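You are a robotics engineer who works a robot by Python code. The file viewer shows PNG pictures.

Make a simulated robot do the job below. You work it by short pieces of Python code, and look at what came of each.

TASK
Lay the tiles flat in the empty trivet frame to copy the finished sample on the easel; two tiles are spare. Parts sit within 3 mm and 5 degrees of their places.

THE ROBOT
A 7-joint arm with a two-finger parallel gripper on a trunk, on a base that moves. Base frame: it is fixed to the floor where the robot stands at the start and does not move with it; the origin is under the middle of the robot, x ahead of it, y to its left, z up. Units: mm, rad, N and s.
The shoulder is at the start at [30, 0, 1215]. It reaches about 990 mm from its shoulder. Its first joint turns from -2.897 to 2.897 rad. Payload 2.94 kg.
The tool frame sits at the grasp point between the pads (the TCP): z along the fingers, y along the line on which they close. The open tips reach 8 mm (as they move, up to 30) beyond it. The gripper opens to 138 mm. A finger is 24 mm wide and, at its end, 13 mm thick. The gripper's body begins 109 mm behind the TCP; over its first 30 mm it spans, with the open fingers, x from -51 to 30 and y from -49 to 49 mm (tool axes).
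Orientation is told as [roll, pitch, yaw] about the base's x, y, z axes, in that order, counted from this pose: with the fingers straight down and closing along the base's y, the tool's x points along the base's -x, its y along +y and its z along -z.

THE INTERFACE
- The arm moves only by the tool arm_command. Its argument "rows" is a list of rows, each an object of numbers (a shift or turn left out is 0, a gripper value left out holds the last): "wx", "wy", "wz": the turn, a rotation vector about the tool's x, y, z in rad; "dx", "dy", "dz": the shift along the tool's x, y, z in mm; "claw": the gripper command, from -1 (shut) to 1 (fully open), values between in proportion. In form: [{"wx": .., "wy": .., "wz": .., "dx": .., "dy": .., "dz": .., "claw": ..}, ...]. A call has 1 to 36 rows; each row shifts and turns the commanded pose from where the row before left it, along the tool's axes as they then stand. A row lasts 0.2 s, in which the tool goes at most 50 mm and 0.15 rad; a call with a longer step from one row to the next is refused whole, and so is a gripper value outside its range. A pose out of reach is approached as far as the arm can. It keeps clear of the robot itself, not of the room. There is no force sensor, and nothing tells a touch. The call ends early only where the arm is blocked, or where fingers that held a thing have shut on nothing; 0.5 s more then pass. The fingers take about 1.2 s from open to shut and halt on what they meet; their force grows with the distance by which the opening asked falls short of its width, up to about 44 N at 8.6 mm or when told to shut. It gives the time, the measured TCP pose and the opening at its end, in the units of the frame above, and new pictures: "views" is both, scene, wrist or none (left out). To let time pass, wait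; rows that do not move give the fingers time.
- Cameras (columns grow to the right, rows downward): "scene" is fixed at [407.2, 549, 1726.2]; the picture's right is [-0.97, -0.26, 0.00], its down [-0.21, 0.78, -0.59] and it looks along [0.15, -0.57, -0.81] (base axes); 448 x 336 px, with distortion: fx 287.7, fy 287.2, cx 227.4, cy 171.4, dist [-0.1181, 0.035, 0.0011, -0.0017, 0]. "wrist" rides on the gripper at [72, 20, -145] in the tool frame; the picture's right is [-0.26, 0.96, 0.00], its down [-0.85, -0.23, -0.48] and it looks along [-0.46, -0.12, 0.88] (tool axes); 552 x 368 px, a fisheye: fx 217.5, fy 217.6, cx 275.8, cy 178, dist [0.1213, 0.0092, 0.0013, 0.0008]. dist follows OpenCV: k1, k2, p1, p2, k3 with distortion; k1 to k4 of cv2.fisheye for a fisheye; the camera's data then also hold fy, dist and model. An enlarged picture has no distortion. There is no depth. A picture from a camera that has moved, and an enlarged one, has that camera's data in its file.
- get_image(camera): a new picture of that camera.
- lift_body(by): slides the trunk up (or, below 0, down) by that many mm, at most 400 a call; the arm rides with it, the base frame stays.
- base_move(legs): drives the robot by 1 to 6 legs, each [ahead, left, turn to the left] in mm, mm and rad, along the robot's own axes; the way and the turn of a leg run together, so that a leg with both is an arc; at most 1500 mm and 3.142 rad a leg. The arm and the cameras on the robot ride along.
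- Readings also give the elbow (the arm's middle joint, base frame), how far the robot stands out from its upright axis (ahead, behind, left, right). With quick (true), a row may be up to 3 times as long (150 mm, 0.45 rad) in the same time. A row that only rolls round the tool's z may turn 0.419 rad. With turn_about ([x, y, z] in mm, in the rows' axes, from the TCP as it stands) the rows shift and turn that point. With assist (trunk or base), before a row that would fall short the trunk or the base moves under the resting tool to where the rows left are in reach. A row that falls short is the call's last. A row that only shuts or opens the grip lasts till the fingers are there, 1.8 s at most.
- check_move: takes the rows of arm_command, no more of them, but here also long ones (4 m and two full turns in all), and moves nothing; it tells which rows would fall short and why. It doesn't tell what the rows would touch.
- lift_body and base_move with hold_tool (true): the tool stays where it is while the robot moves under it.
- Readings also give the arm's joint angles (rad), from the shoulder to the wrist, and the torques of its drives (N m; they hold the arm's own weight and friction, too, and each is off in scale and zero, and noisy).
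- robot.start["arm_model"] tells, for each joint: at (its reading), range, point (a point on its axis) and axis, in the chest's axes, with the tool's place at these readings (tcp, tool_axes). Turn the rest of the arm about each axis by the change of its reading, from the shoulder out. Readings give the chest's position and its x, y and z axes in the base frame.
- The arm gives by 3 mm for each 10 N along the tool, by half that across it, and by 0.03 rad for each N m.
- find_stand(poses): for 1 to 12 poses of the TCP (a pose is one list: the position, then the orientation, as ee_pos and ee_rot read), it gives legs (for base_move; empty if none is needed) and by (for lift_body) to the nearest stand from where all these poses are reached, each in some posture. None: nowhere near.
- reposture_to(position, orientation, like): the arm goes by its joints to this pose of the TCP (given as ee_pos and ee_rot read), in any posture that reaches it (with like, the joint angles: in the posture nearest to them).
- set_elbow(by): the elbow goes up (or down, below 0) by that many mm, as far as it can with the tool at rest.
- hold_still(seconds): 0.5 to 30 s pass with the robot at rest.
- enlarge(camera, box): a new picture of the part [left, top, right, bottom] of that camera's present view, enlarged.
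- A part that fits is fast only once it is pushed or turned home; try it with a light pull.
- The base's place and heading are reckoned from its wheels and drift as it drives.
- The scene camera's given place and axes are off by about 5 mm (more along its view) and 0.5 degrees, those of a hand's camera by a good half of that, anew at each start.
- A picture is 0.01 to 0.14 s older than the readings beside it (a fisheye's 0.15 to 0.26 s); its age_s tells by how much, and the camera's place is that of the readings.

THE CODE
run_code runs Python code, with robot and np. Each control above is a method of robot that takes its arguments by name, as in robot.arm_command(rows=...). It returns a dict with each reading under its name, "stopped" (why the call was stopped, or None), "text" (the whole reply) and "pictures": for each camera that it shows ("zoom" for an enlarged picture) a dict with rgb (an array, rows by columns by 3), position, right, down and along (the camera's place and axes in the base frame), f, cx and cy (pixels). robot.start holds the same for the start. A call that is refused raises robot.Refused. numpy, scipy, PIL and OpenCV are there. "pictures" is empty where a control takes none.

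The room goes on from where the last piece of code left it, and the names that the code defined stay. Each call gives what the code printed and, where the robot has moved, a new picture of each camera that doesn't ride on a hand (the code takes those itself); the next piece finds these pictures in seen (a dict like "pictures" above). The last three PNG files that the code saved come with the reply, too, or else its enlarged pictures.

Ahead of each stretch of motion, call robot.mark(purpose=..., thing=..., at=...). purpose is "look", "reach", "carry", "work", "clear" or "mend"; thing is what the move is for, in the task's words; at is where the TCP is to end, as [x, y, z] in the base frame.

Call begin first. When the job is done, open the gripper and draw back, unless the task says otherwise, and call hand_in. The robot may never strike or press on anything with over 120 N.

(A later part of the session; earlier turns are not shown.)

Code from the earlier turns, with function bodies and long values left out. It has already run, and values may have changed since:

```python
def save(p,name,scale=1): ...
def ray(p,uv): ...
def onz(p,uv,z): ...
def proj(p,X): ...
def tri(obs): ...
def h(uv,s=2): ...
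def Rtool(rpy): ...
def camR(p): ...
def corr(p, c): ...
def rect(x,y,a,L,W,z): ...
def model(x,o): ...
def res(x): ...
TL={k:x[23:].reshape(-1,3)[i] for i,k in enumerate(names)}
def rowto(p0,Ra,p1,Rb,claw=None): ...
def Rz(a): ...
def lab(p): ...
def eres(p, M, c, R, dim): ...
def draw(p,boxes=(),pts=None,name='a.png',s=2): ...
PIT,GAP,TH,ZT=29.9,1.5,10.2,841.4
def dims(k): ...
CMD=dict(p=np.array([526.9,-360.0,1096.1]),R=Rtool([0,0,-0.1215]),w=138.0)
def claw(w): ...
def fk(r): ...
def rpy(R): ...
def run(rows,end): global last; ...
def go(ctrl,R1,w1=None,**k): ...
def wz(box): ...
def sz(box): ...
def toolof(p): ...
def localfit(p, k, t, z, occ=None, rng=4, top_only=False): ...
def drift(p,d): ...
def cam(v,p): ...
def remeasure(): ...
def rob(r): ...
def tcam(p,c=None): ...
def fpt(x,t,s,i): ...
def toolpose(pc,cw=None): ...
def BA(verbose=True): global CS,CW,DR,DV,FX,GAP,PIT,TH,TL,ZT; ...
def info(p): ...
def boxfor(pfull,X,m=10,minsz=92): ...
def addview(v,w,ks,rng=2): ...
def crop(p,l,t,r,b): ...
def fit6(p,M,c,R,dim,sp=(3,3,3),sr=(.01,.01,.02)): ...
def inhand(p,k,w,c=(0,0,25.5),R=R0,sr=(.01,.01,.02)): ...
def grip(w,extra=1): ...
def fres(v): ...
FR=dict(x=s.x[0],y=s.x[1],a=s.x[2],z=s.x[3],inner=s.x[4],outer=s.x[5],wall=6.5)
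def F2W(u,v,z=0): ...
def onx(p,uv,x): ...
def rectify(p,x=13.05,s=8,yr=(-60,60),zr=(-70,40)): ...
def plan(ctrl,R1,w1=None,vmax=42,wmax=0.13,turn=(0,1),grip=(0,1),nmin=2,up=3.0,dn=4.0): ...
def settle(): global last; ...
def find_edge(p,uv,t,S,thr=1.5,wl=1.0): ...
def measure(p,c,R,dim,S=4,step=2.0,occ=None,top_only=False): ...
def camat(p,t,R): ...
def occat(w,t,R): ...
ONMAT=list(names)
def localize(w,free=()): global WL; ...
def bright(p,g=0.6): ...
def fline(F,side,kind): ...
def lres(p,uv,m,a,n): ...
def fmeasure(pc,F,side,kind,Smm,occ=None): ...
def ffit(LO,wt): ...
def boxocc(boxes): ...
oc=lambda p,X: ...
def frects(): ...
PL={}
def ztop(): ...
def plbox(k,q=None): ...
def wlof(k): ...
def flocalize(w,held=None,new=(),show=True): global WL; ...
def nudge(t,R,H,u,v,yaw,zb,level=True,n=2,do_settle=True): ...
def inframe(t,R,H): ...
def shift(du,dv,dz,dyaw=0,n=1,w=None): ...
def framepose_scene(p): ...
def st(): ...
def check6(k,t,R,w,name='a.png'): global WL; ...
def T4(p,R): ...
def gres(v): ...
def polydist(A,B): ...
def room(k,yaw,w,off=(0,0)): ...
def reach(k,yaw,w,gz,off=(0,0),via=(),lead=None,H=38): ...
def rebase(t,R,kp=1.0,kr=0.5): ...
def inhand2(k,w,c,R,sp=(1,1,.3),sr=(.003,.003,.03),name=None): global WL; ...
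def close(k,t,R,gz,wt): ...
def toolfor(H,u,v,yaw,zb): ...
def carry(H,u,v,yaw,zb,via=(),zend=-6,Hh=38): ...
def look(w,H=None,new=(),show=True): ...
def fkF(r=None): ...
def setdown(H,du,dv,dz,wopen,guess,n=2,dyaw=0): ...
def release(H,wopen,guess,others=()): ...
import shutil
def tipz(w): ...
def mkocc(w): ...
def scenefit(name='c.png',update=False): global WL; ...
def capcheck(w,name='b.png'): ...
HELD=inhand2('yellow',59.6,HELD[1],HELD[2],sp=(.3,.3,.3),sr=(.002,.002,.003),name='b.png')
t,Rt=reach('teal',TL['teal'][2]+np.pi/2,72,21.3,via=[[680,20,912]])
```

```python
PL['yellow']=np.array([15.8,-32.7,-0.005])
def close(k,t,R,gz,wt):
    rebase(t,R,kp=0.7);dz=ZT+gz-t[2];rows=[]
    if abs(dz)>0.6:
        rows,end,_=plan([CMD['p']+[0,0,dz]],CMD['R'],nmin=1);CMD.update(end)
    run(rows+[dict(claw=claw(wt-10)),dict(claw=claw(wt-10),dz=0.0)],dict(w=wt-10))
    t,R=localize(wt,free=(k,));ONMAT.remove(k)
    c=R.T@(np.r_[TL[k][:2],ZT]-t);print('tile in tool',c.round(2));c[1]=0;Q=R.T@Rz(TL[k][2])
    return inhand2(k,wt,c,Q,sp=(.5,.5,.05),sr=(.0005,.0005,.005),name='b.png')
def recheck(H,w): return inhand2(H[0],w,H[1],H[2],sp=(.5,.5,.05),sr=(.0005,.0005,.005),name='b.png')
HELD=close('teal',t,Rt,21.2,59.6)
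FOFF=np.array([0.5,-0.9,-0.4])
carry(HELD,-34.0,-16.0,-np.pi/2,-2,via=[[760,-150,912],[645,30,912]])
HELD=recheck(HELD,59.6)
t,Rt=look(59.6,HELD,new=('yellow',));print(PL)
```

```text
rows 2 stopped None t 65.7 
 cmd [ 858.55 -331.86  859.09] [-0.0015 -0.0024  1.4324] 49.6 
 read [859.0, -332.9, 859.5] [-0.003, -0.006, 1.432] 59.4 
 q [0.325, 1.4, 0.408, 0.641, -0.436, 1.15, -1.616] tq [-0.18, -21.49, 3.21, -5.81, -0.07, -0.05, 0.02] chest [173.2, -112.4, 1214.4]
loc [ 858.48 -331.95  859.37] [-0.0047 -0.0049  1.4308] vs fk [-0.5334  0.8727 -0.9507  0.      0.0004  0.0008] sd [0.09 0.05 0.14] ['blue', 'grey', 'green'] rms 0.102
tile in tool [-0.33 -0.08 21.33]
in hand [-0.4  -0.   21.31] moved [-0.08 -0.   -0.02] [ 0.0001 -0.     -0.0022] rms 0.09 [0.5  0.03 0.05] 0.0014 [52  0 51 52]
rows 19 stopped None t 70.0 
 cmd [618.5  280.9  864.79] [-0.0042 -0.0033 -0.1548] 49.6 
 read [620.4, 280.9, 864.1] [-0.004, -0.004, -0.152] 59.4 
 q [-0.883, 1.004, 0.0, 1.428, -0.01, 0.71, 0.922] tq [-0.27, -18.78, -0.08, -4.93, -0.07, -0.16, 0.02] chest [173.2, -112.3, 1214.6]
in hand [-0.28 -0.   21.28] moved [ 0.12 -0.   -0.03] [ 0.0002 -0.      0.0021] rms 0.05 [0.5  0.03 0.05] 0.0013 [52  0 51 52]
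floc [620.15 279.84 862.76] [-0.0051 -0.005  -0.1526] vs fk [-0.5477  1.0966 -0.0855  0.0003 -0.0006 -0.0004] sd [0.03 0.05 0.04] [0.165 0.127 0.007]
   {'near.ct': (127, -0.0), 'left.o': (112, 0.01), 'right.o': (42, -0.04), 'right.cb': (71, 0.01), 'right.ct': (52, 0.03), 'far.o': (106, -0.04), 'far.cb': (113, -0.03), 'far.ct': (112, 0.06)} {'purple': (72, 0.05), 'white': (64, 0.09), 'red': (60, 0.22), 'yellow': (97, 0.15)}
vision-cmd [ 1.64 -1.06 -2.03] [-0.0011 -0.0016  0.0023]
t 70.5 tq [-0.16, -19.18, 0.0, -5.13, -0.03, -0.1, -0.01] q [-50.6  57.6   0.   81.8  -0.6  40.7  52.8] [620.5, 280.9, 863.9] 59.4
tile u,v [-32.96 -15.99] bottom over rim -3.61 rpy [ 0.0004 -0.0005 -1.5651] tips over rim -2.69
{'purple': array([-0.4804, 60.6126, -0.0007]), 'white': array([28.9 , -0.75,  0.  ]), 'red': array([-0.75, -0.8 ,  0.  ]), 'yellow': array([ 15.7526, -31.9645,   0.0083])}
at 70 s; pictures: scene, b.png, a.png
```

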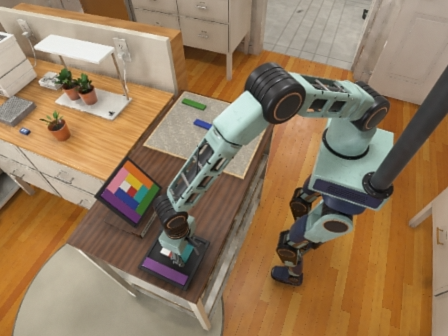

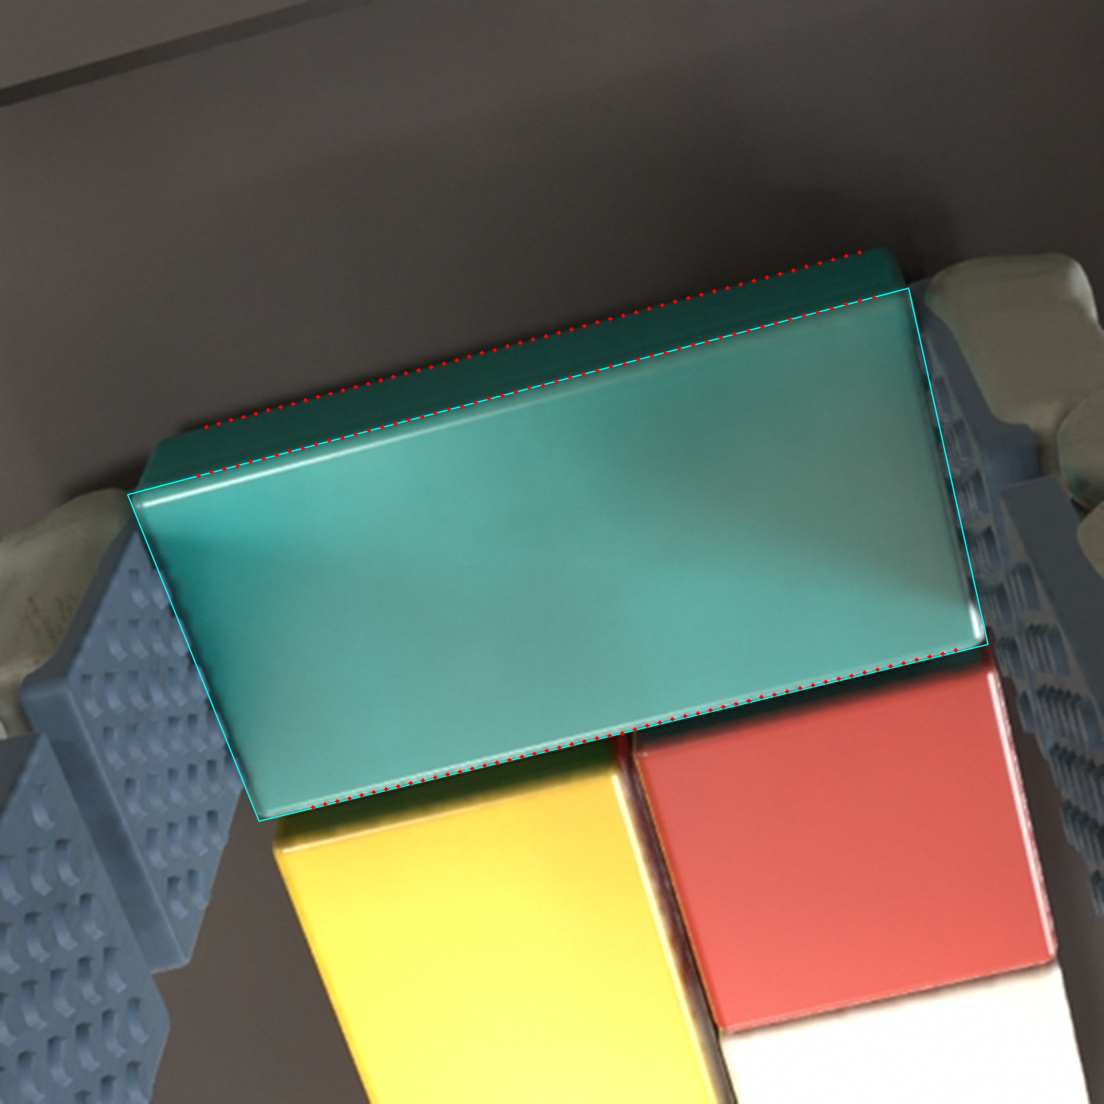

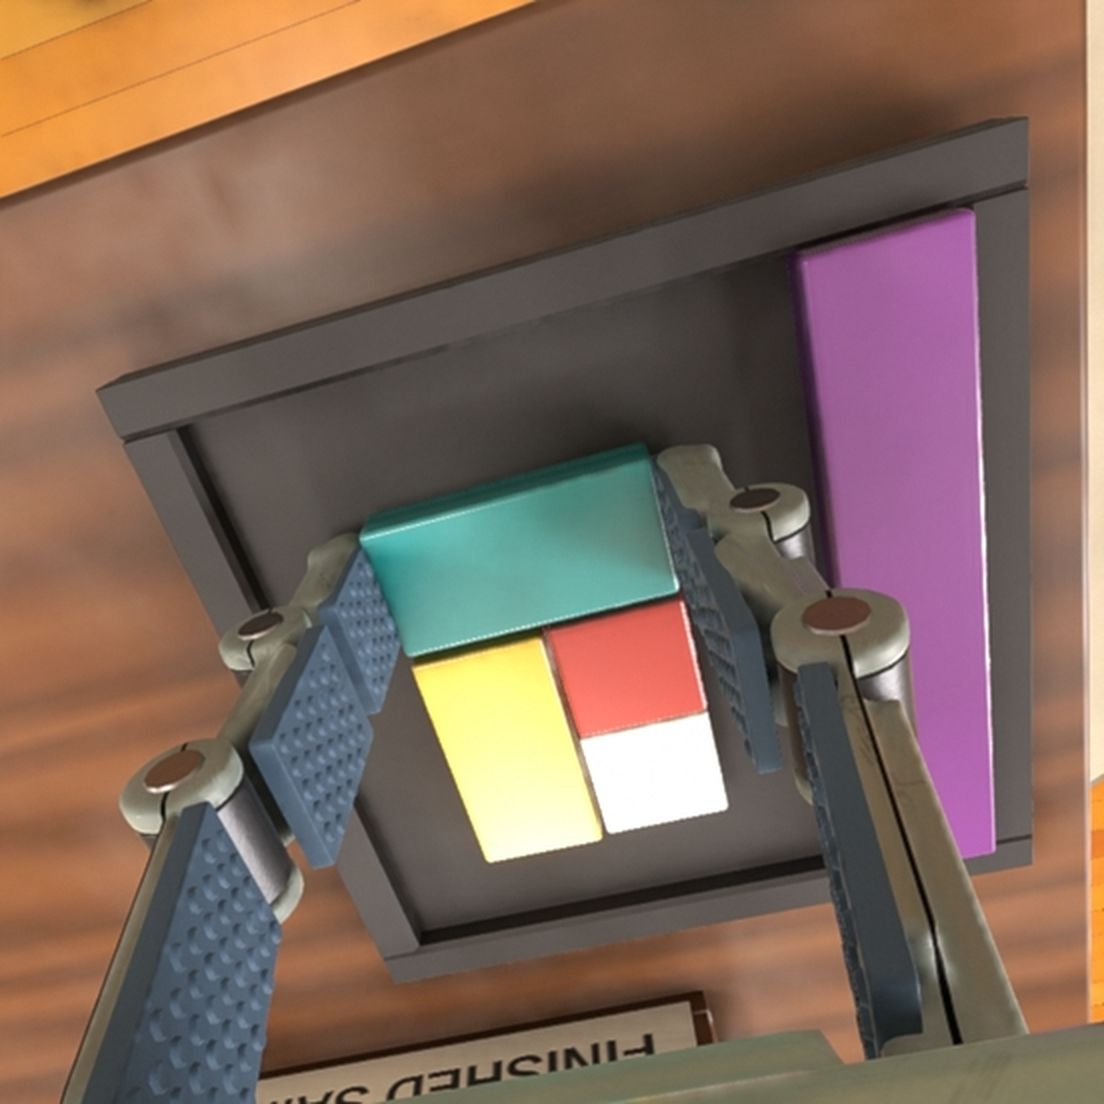

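```python
def setdown(H,du,dv,dz,wopen,guess,n=3,dyaw=0):
    d=Rz(FR['a'])@[du,dv,0];p=CMD['p']
    rows,end,_=plan([p+d+[0,0,dz*0.3],p+d+[0,0,dz]],Rz(dyaw)@CMD['R'],nmin=n);run(rows,end)
    return release(H,wopen,guess)
t,Rt=setdown(HELD,2.8,-0.1,-2.1,69,[-30.4,-16,-np.pi/2],dyaw=-0.002);shutil.copy('a.png','c.png')
t,Rt=reach('blue',TL['blue'][2]+np.pi/2,98,17.2,off=(2.2,0),via=[[660,30,912]])
```

```text
rows 3 stopped None t 71.5 
 cmd [621.25 280.37 862.69] [-0.0042 -0.0033 -0.1568] 49.6 
 read [622.3, 280.3, 860.5] [-0.002, -0.006, -0.158] 59.4 
 q [-0.881, 1.011, -0.002, 1.422, -0.007, 0.709, 0.925] tq [-0.26, -19.31, -0.05, -4.97, -0.05, -0.02, 0.01] chest [173.2, -112.4, 1214.6]
rows 2 stopped None t 72.2 
 cmd [621.25 280.37 862.69] [-0.0042 -0.0033 -0.1568] 69 
 read [622.3, 280.3, 860.6] [-0.002, -0.006, -0.158] 69.2 
 q [-0.881, 1.011, -0.002, 1.421, -0.007, 0.709, 0.925] tq [-0.15, -18.74, 0.06, -4.96, -0.04, -0.12, 0.01] chest [173.2, -112.4, 1214.6]
floc [622.12 278.92 860.51] [-0.0038 -0.0056 -0.1609] vs fk [-1.1713 -0.3123 -1.0814 -0.0015  0.0006  0.0001] sd [0.03 0.05 0.04] [0.142 0.18  0.007]
   {'near.ct': (124, 0.0), 'left.o': (99, 0.01), 'right.o': (67, -0.04), 'right.cb': (89, 0.01), 'right.ct': (57, 0.05), 'far.o': (111, -0.03), 'far.cb': (118, 0.0), 'far.ct': (117, 0.09)} {'purple': (67, 0.12), 'white': (64, 0.03), 'red': (50, 0.18), 'yellow': (103, 0.18), 'teal': (72, 0.2)}
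vision-cmd [ 0.87 -1.46 -2.18] [ 0.0001 -0.0024 -0.0041]
t 72.2 tq [-0.15, -18.74, 0.06, -4.96, -0.04, -0.12, 0.01] q [-50.5  57.9  -0.1  81.4  -0.4  40.6  53. ] [622.3, 280.3, 860.6] 69.2
{'purple': array([-0.48 , 60.613, -0.001]), 'white': array([28.9 , -0.75,  0.  ]), 'red': array([-0.75, -0.8 ,  0.  ]), 'yellow': array([ 15.753, -31.965,   0.008]), 'teal': array([-30.53 , -16.591,  -1.558])}
rows 17 stopped None t 76.0 
 cmd [ 739.95 -283.04  855.24] [-0.      0.      1.3366] 98 
 read [740.3, -282.7, 853.7] [0.004, 0.0, 1.341] 97.5 
 q [0.422, 1.04, 0.37, 1.475, -0.49, 0.724, -1.309] tq [-0.12, -18.27, 4.08, -4.46, -0.14, -0.21, 0.03] chest [173.2, -112.4, 1214.6]
loc [ 740.21 -281.95  854.31] [ 0.0032 -0.0007  1.34  ] vs fk [-0.8064 -0.6783 -0.7376  0.0003  0.0001 -0.0013] sd [0.08 0.05 0.1 ] ['blue', 'orange', 'green'] rms 0.095
vision-cmd [ 0.26  1.09 -0.94] tile in tool [ 3.33 -0.04 16.26]
at 76 s; pictures: scene, c.png, a.png
```

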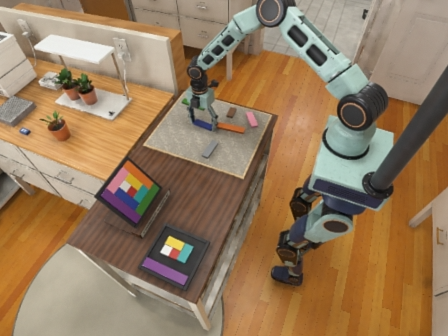

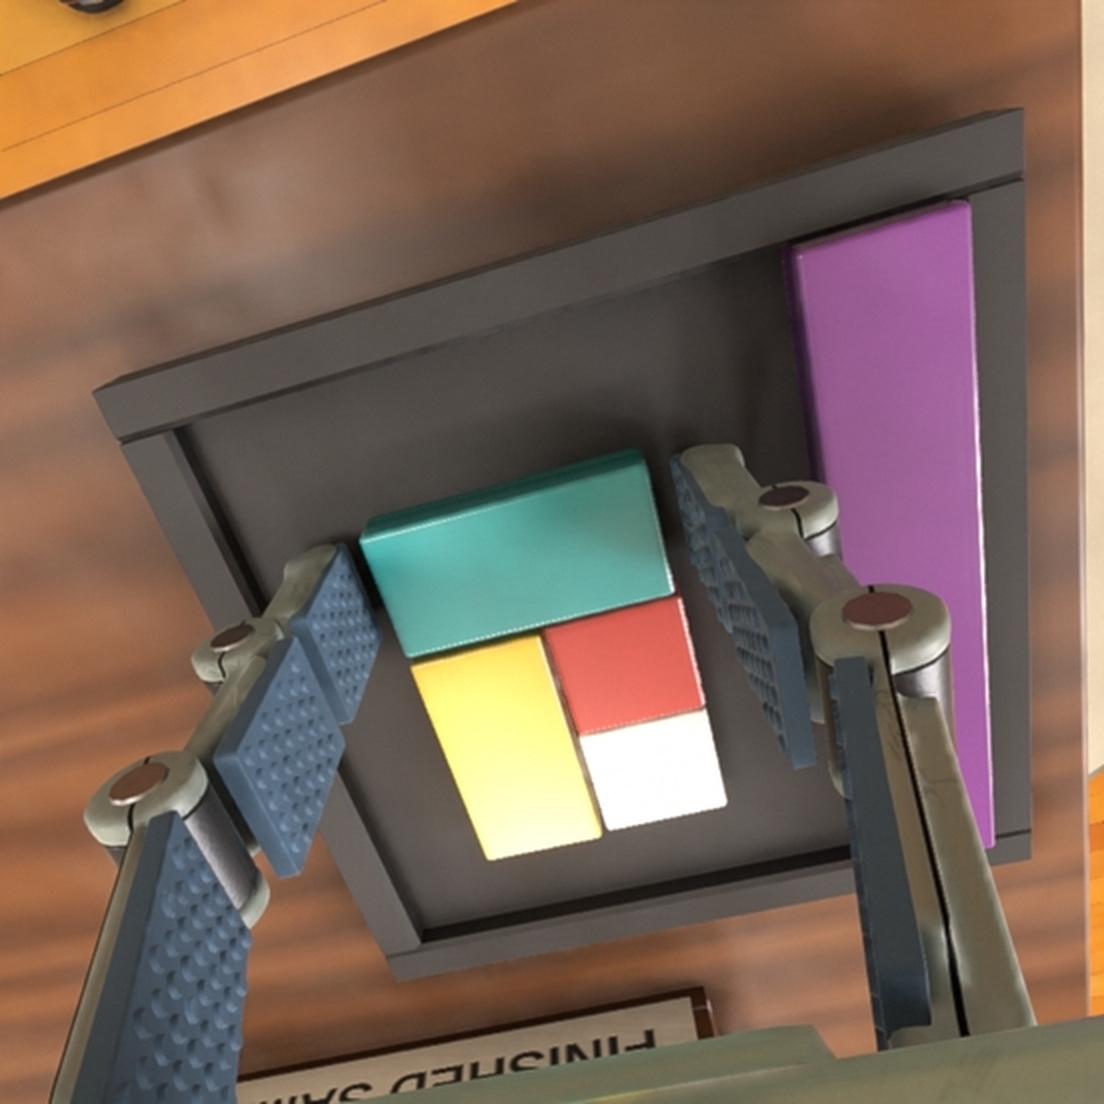

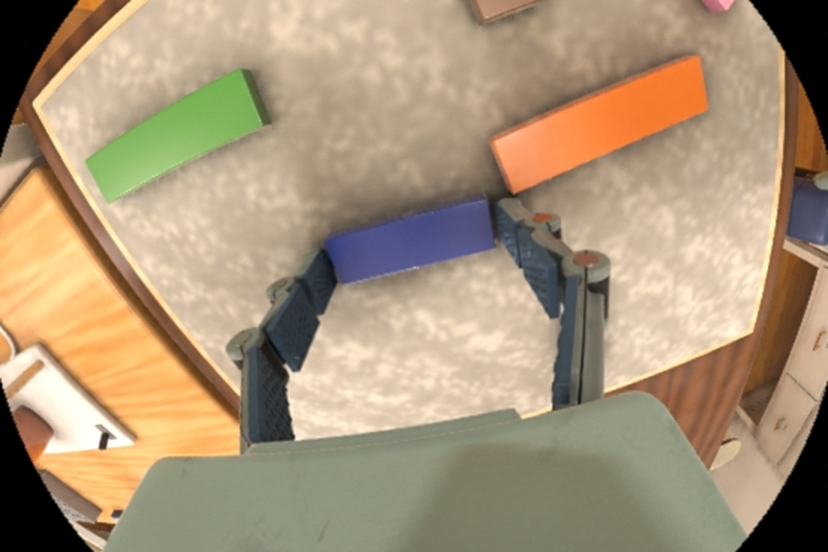

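```python
capcheck(97.6);o=scenefit()
```

```text
scene {'purple': [-0.393, 60.538, -0.006], 'white': [29.261, -1.0, 0.006], 'red': [-0.594, -1.695, 0.004], 'yellow': [15.999, -32.07, -0.01], 'teal': [-30.23, -16.849, -1.571]}
{'right': (97, array([0.  , 0.03, 0.06])), 'near': (97, array([-0.08, -0.06, -0.02])), 'far': (97, array([0.02, 0.04, 0.08])), 'left': (97, array([0.  , 0.04, 0.1 ]))}
at 76 s; pictures: b.png, c.png
```

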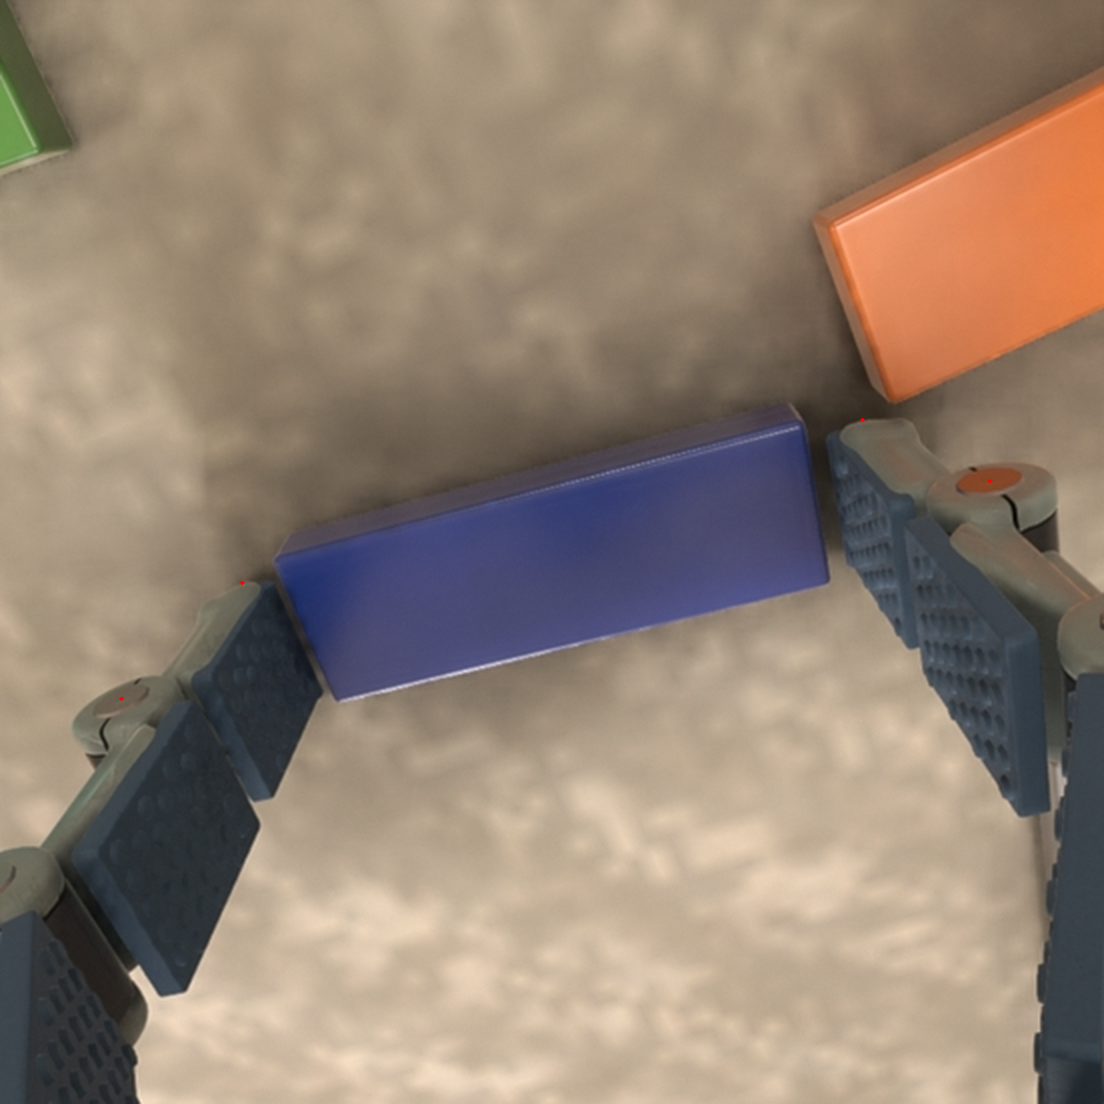

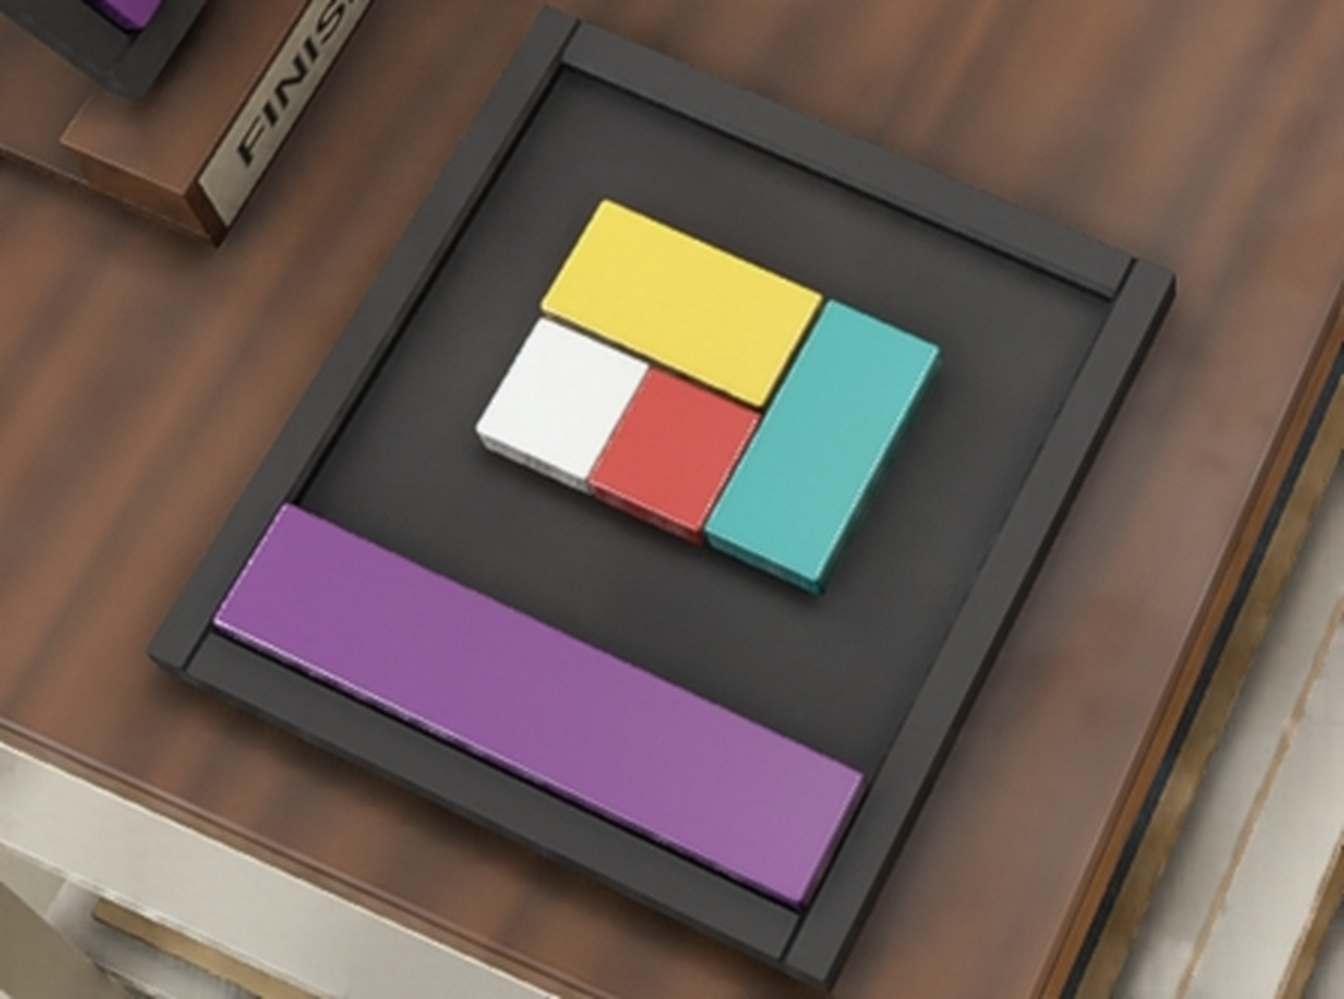

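```python
PL['teal']=np.array([-30.45,-16.65,-np.pi/2]);PL['yellow']=np.array([15.8,-32.0,-0.003])
def close(k,t,R,gz,wt,dx=0):
    rebase(t,R,kp=0.6,kr=0.3);dz=ZT+gz-t[2];rows=[]
    if abs(dz)>0.5 or dx:
        rows,end,_=plan([CMD['p']+[0,0,dz]+R[:,0]*dx],CMD['R'],nmin=1);CMD.update(end)
    run(rows+[dict(claw=claw(wt-10)),dict(claw=claw(wt-10),dz=0.0)],dict(w=wt-10))
    t,R=localize(wt,free=(k,));ONMAT.remove(k)
    c=R.T@(np.r_[TL[k][:2],ZT]-t);print('tile in tool',c.round(2));c[1]=0;Q=R.T@Rz(TL[k][2])
    return inhand2(k,wt,c,Q,sp=(.5,.5,.05),sr=(.0005,.0005,.005),name='b.png')
HELD=close('blue',t,Rt,17.0,89.6,dx=1.0)
FOFF=np.array([0.7,-1.1,-0.8])
carry(HELD,-0.6,29.9,0,8.0,via=[[665,30,912]],Hh=30)
HELD=recheck(HELD,89.6)
t,Rt=look(89.6,HELD)
```

```text
rows 3 stopped None t 77.5 
 cmd [ 739.88 -283.36  855.42] [ 0.001  -0.0002  1.3376] 79.6 
 read [741.5, -283.9, 854.2] [0.004, 0.001, 1.339] 89.8 
 q [0.424, 1.038, 0.37, 1.475, -0.49, 0.728, -1.311] tq [-0.29, -18.22, 4.52, -4.55, -0.02, -0.22, 0.01] chest [173.2, -112.4, 1214.6]
loc [ 740.42 -282.91  855.38] [0.0053 0.0012 1.3398] vs fk [ 0.3169 -0.2197 -0.0715 -0.0003 -0.001  -0.0009] sd [0.09 0.05 0.12] ['blue', 'orange', 'green'] rms 0.083
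tile in tool [ 2.55  0.34 17.34]
in hand [ 2.55 -0.   17.35] moved [-0.   -0.    0.02] [ 0.0001  0.     -0.0001] rms 0.14 [0.5  0.03 0.05] 0.0008 [81  0 84 84]
rows 18 stopped None t 81.8 
 cmd [659.36 323.63 871.23] [0.0069 0.0009 1.4228] 79.6 
 read [660.8, 323.7, 869.8] [0.006, 0.006, 1.419] 89.8 
 q [-0.688, 1.176, 0.389, 1.101, -0.443, 0.949, -0.424] tq [-0.47, -20.47, 4.21, -5.19, 0.07, -0.15, -0.02] chest [173.2, -112.3, 1214.9]
in hand [ 2.56  0.   17.34] moved [ 0.02  0.   -0.02] [-0.     -0.      0.0024] rms 0.08 [0.5  0.03 0.05] 0.0007 [81  0 82 84]
floc [659.75 322.15 869.43] [0.0078 0.0049 1.4187] vs fk [ 0.4386 -1.0391 -0.0659  0.0012  0.0001 -0.002 ] sd [0.05 0.03 0.03] []
   {'near.o': (98, -0.03), 'near.cb': (102, 0.02), 'near.ct': (84, 0.04), 'left.o': (132, -0.01), 'right.o': (116, -0.02), 'right.cb': (125, 0.01), 'right.ct': (123, 0.01), 'far.o': (107, -0.03), 'far.cb': (105, 0.01), 'far.ct': (108, 0.05)} {'purple': (75, 0.17), 'white': (64, 0.06), 'red': (64, 0.09), 'yellow': (104, 0.07), 'teal': (87, 0.15)}
vision-cmd [ 0.39 -1.48 -1.8 ] [-0.0038  0.0015 -0.0041]
t 82.3 tq [-0.07, -20.61, 4.6, -5.42, -0.02, -0.03, -0.02] q [-39.5  67.5  22.3  63.1 -25.4  54.4 -24.3] [660.5, 323.8, 869.5] 89.8
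tile u,v [-0.9  29.39] bottom over rim 7.03 rpy [-0.0036  0.0024 -0.0004] tips over rim 3.99
at 82 s; pictures: scene, b.png, a.png
```

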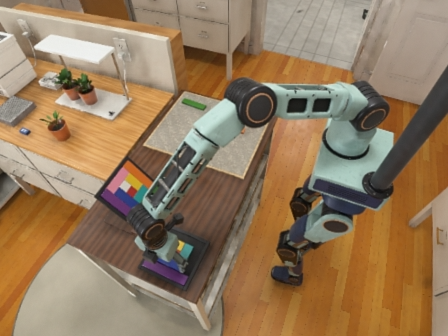

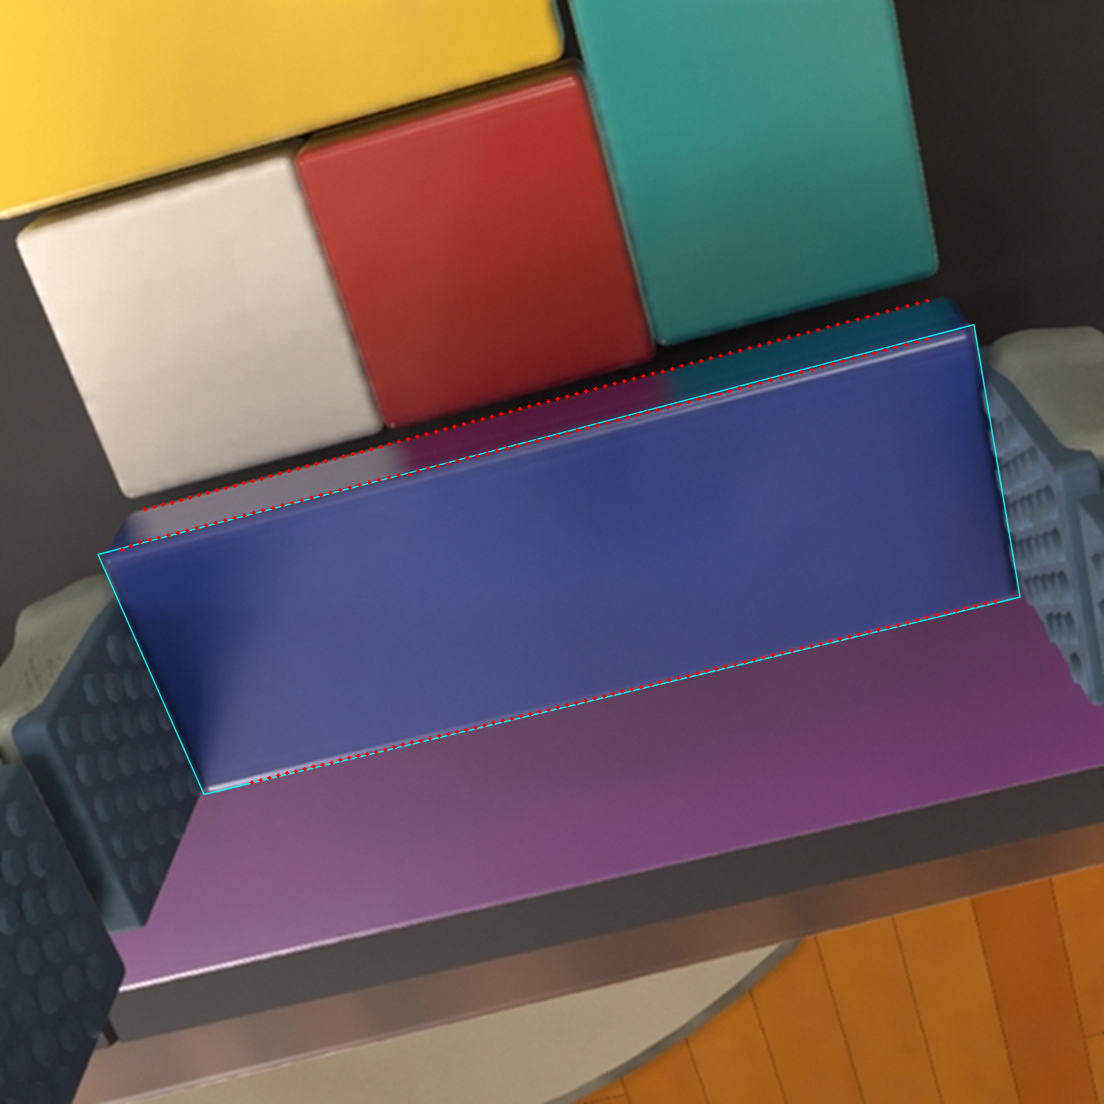

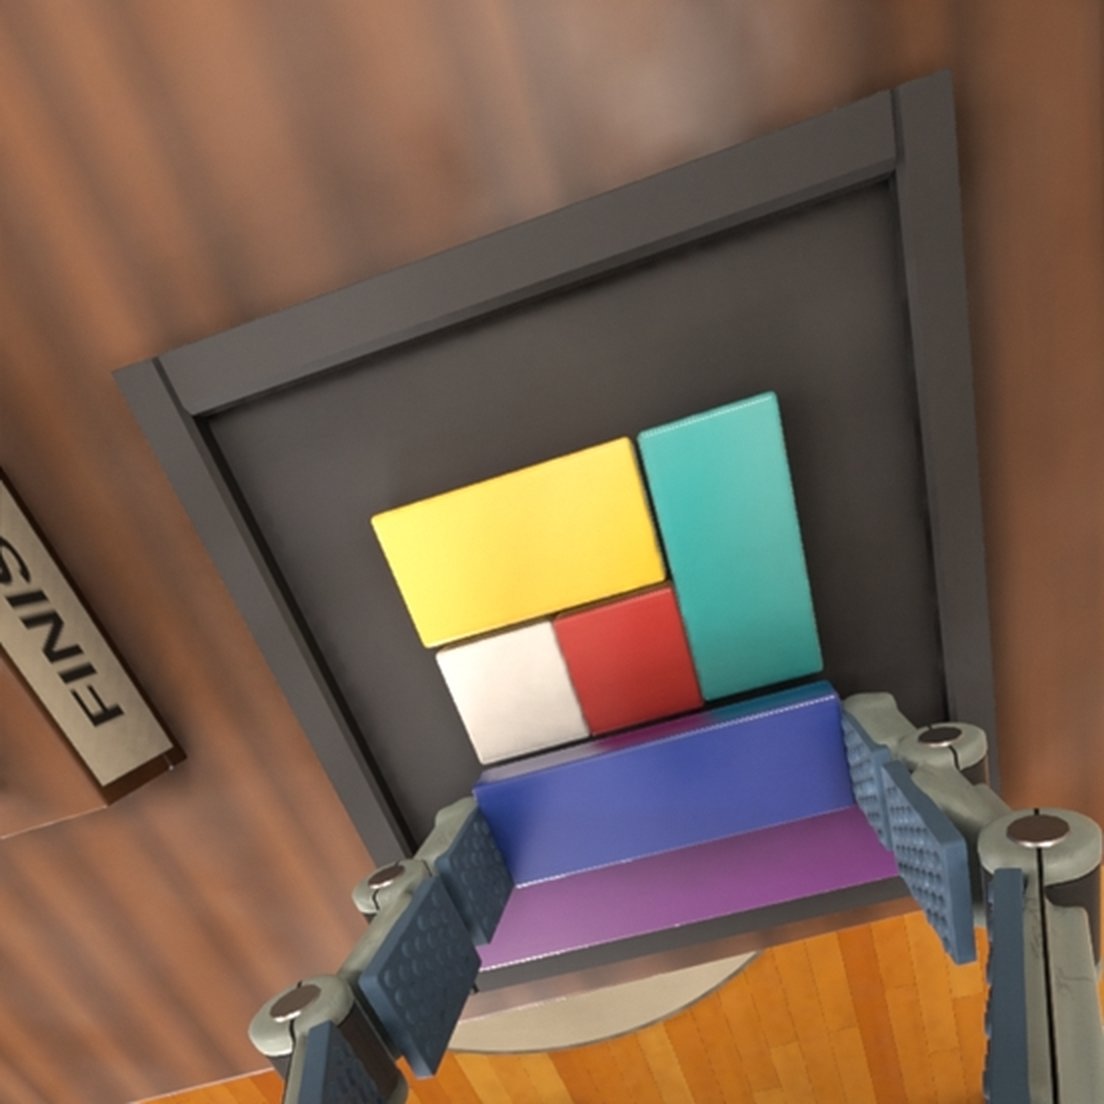

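```python
def slide(du,dv,dz,n=3,dyaw=0,f=0.3):
    d=Rz(FR['a'])@[du,dv,0];p=CMD['p']
    rows,end,_=plan([p+d+[0,0,dz*f],p+d+[0,0,dz]],Rz(dyaw)@CMD['R'],nmin=n);run(rows,end)
slide(0.3,0.8,-4.6);settle()
t,Rt=look(89.6,HELD)
```

```text
rows 3 stopped None t 83.0 
 cmd [659.78 324.38 866.63] [0.0069 0.0009 1.4228] 79.6 
 read [660.3, 324.6, 866.8] [0.01, 0.009, 1.42] 89.8 
 q [-0.689, 1.187, 0.387, 1.094, -0.443, 0.948, -0.426] tq [-0.41, -21.03, 4.2, -5.28, -0.11, -0.2, 0.05] chest [173.2, -112.3, 1214.9]
floc [660.45 322.29 865.44] [0.008  0.0054 1.4188] vs fk [ 0.0117 -0.4288 -0.3269  0.001  -0.0002 -0.0006] sd [0.05 0.03 0.03] []
   {'near.o': (98, -0.03), 'near.cb': (98, 0.01), 'near.ct': (87, 0.04), 'left.o': (126, 0.0), 'right.o': (111, -0.03), 'right.cb': (124, 0.01), 'right.ct': (121, 0.01), 'far.o': (105, -0.04), 'far.cb': (103, 0.01), 'far.ct': (105, 0.06)} {'purple': (75, 0.16), 'white': (48, 0.08), 'red': (64, 0.11), 'yellow': (104, 0.13), 'teal': (87, 0.13)}
vision-cmd [ 0.67 -2.08 -1.19] [-0.0043  0.0018 -0.004 ]
t 83.5 tq [-0.14, -20.77, 4.48, -5.44, -0.01, -0.08, 0.01] q [-39.5  68.   22.2  62.7 -25.4  54.3 -24.4] [660.4, 324.6, 867.1] 89.8
tile u,v [-0.24 29.63] bottom over rim 3.04 rpy [-0.0041  0.0026 -0.0003] tips over rim -0.01
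at 83 s; pictures: scene, a.png
```

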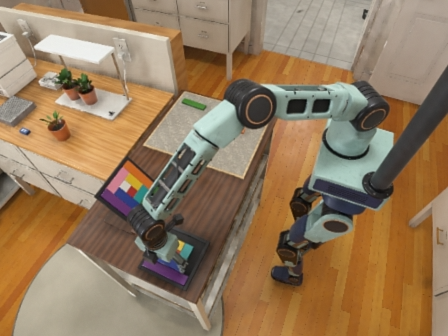

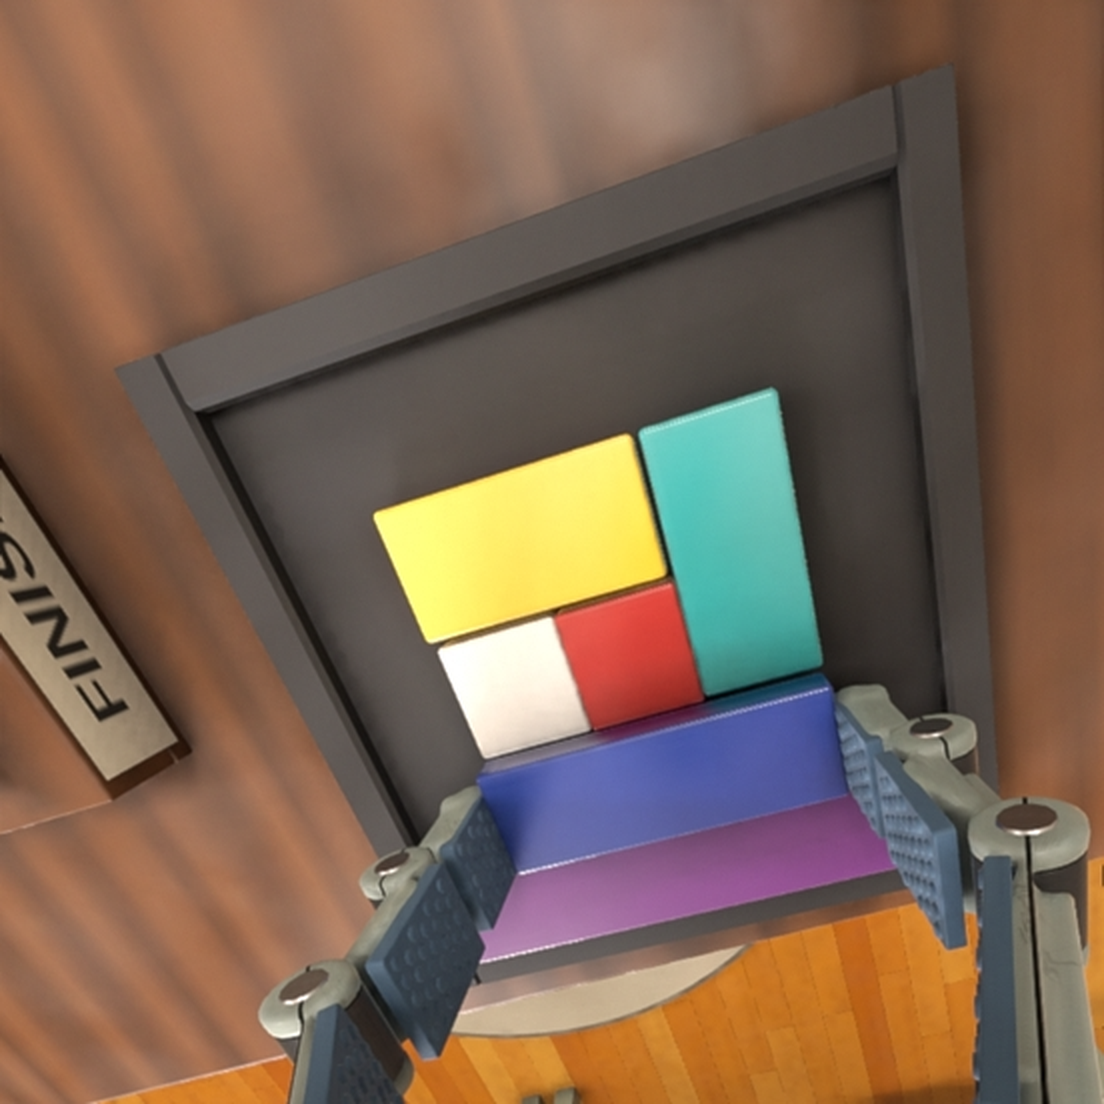

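```python
t,Rt=setdown(HELD,-0.2,0.2,-8.8,99,[-0.4,29.8,0]);shutil.copy('a.png','c.png')
t,Rt=reach('pink',TL['pink'][2],44,22.4,via=[CMD['p']+[-3,-40,52],[600,-20,912]],lead=np.array([0,0,24]))
o=scenefit('b.png')
```

```text
rows 3 stopped None t 84.3 
 cmd [659.61 324.6  857.83] [0.0069 0.0009 1.4228] 79.6 
 read [661.5, 324.4, 857.6] [0.007, 0.004, 1.42] 89.8 
 q [-0.693, 1.203, 0.384, 1.087, -0.447, 0.937, -0.426] tq [-0.26, -20.66, 4.05, -5.14, -0.09, -0.19, 0.07] chest [171.1, -111.2, 1214.9]
rows 2 stopped None t 85.1 
 cmd [659.61 324.6  857.83] [0.0069 0.0009 1.4228] 99 
 read [659.0, 323.6, 857.7] [0.007, 0.004, 1.42] 98.4 
 q [-0.693, 1.201, 0.384, 1.091, -0.447, 0.935, -0.424] tq [-0.09, -19.96, 4.49, -5.47, -0.03, -0.07, 0.0] chest [171.1, -111.3, 1214.8]
floc [660.06 322.31 856.77] [0.0071 0.0045 1.419 ] vs fk [ 0.2581 -0.937  -0.8178  0.0011  0.0002 -0.0017] sd [0.04 0.03 0.03] [0.175 0.074 0.003]
   {'near.o': (89, -0.03), 'near.cb': (87, 0.02), 'near.ct': (90, 0.04), 'left.o': (132, 0.0), 'right.o': (102, -0.03), 'right.cb': (120, 0.0), 'right.ct': (114, 0.01), 'far.o': (97, -0.03), 'far.cb': (95, 0.02), 'far.ct': (98, 0.07)} {'purple': (143, 0.18), 'white': (64, 0.06), 'red': (64, 0.09), 'yellow': (104, 0.1), 'teal': (87, 0.14), 'blue': (125, 0.06)}
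vision-cmd [ 0.45 -2.29 -1.06] [-0.0035  0.0008 -0.0039]
t 85.1 tq [-0.09, -19.96, 4.49, -5.47, -0.03, -0.07, 0.0] q [-39.7  68.8  22.   62.5 -25.6  53.6 -24.3] [659.0, 323.6, 857.7] 98.4
{'purple': array([-0.48 , 60.613, -0.001]), 'white': array([28.9 , -0.75,  0.  ]), 'red': array([-0.75, -0.8 ,  0.  ]), 'yellow': array([ 15.8  , -32.   ,  -0.003]), 'teal': array([-30.45 , -16.65 ,  -1.571]), 'blue': array([-0.804, 29.539, -0.004])}
rows 25 stopped None t 90.5 
 cmd [ 544.02 -370.97  860.44] [ 0.     0.    -1.053] 44 
 read [544.8, -372.1, 862.9] [-0.003, -0.002, -1.052] 44.5 
 q [0.443, 0.768, -0.087, 2.023, 0.164, 0.356, 0.269] tq [-0.45, -14.36, -0.58, -2.98, -0.04, -0.21, 0.03] chest [171.1, -111.2, 1215.3]
loc [ 544.68 -370.92  861.96] [-0.0028 -0.0034 -1.0513] vs fk [ 0.3403  0.3341 -0.2148 -0.0004 -0.0007 -0.0005] sd [0.05 0.06 0.13] ['brown', 'pink', 'orange', 'green'] rms 0.096
vision-cmd [0.66 0.05 1.51] tile in tool [ 0.36 -0.53 23.91]
scene {'purple': [-0.409, 60.341, -0.004], 'white': [29.26, -0.895, 0.006], 'red': [-0.577, -1.087, 0.008], 'yellow': [16.002, -32.085, -0.009], 'teal': [-30.219, -16.171, -1.571], 'blue': [-0.76, 29.517, 0.003]}
{'right': (97, array([-0.01,  0.03,  0.07])), 'near': (97, array([-0.08, -0.06, -0.02])), 'far': (97, array([0.02, 0.04, 0.07])), 'left': (95, array([-0.01,  0.05,  0.09]))}
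at 91 s; pictures: scene, c.png, a.png, b.png
```

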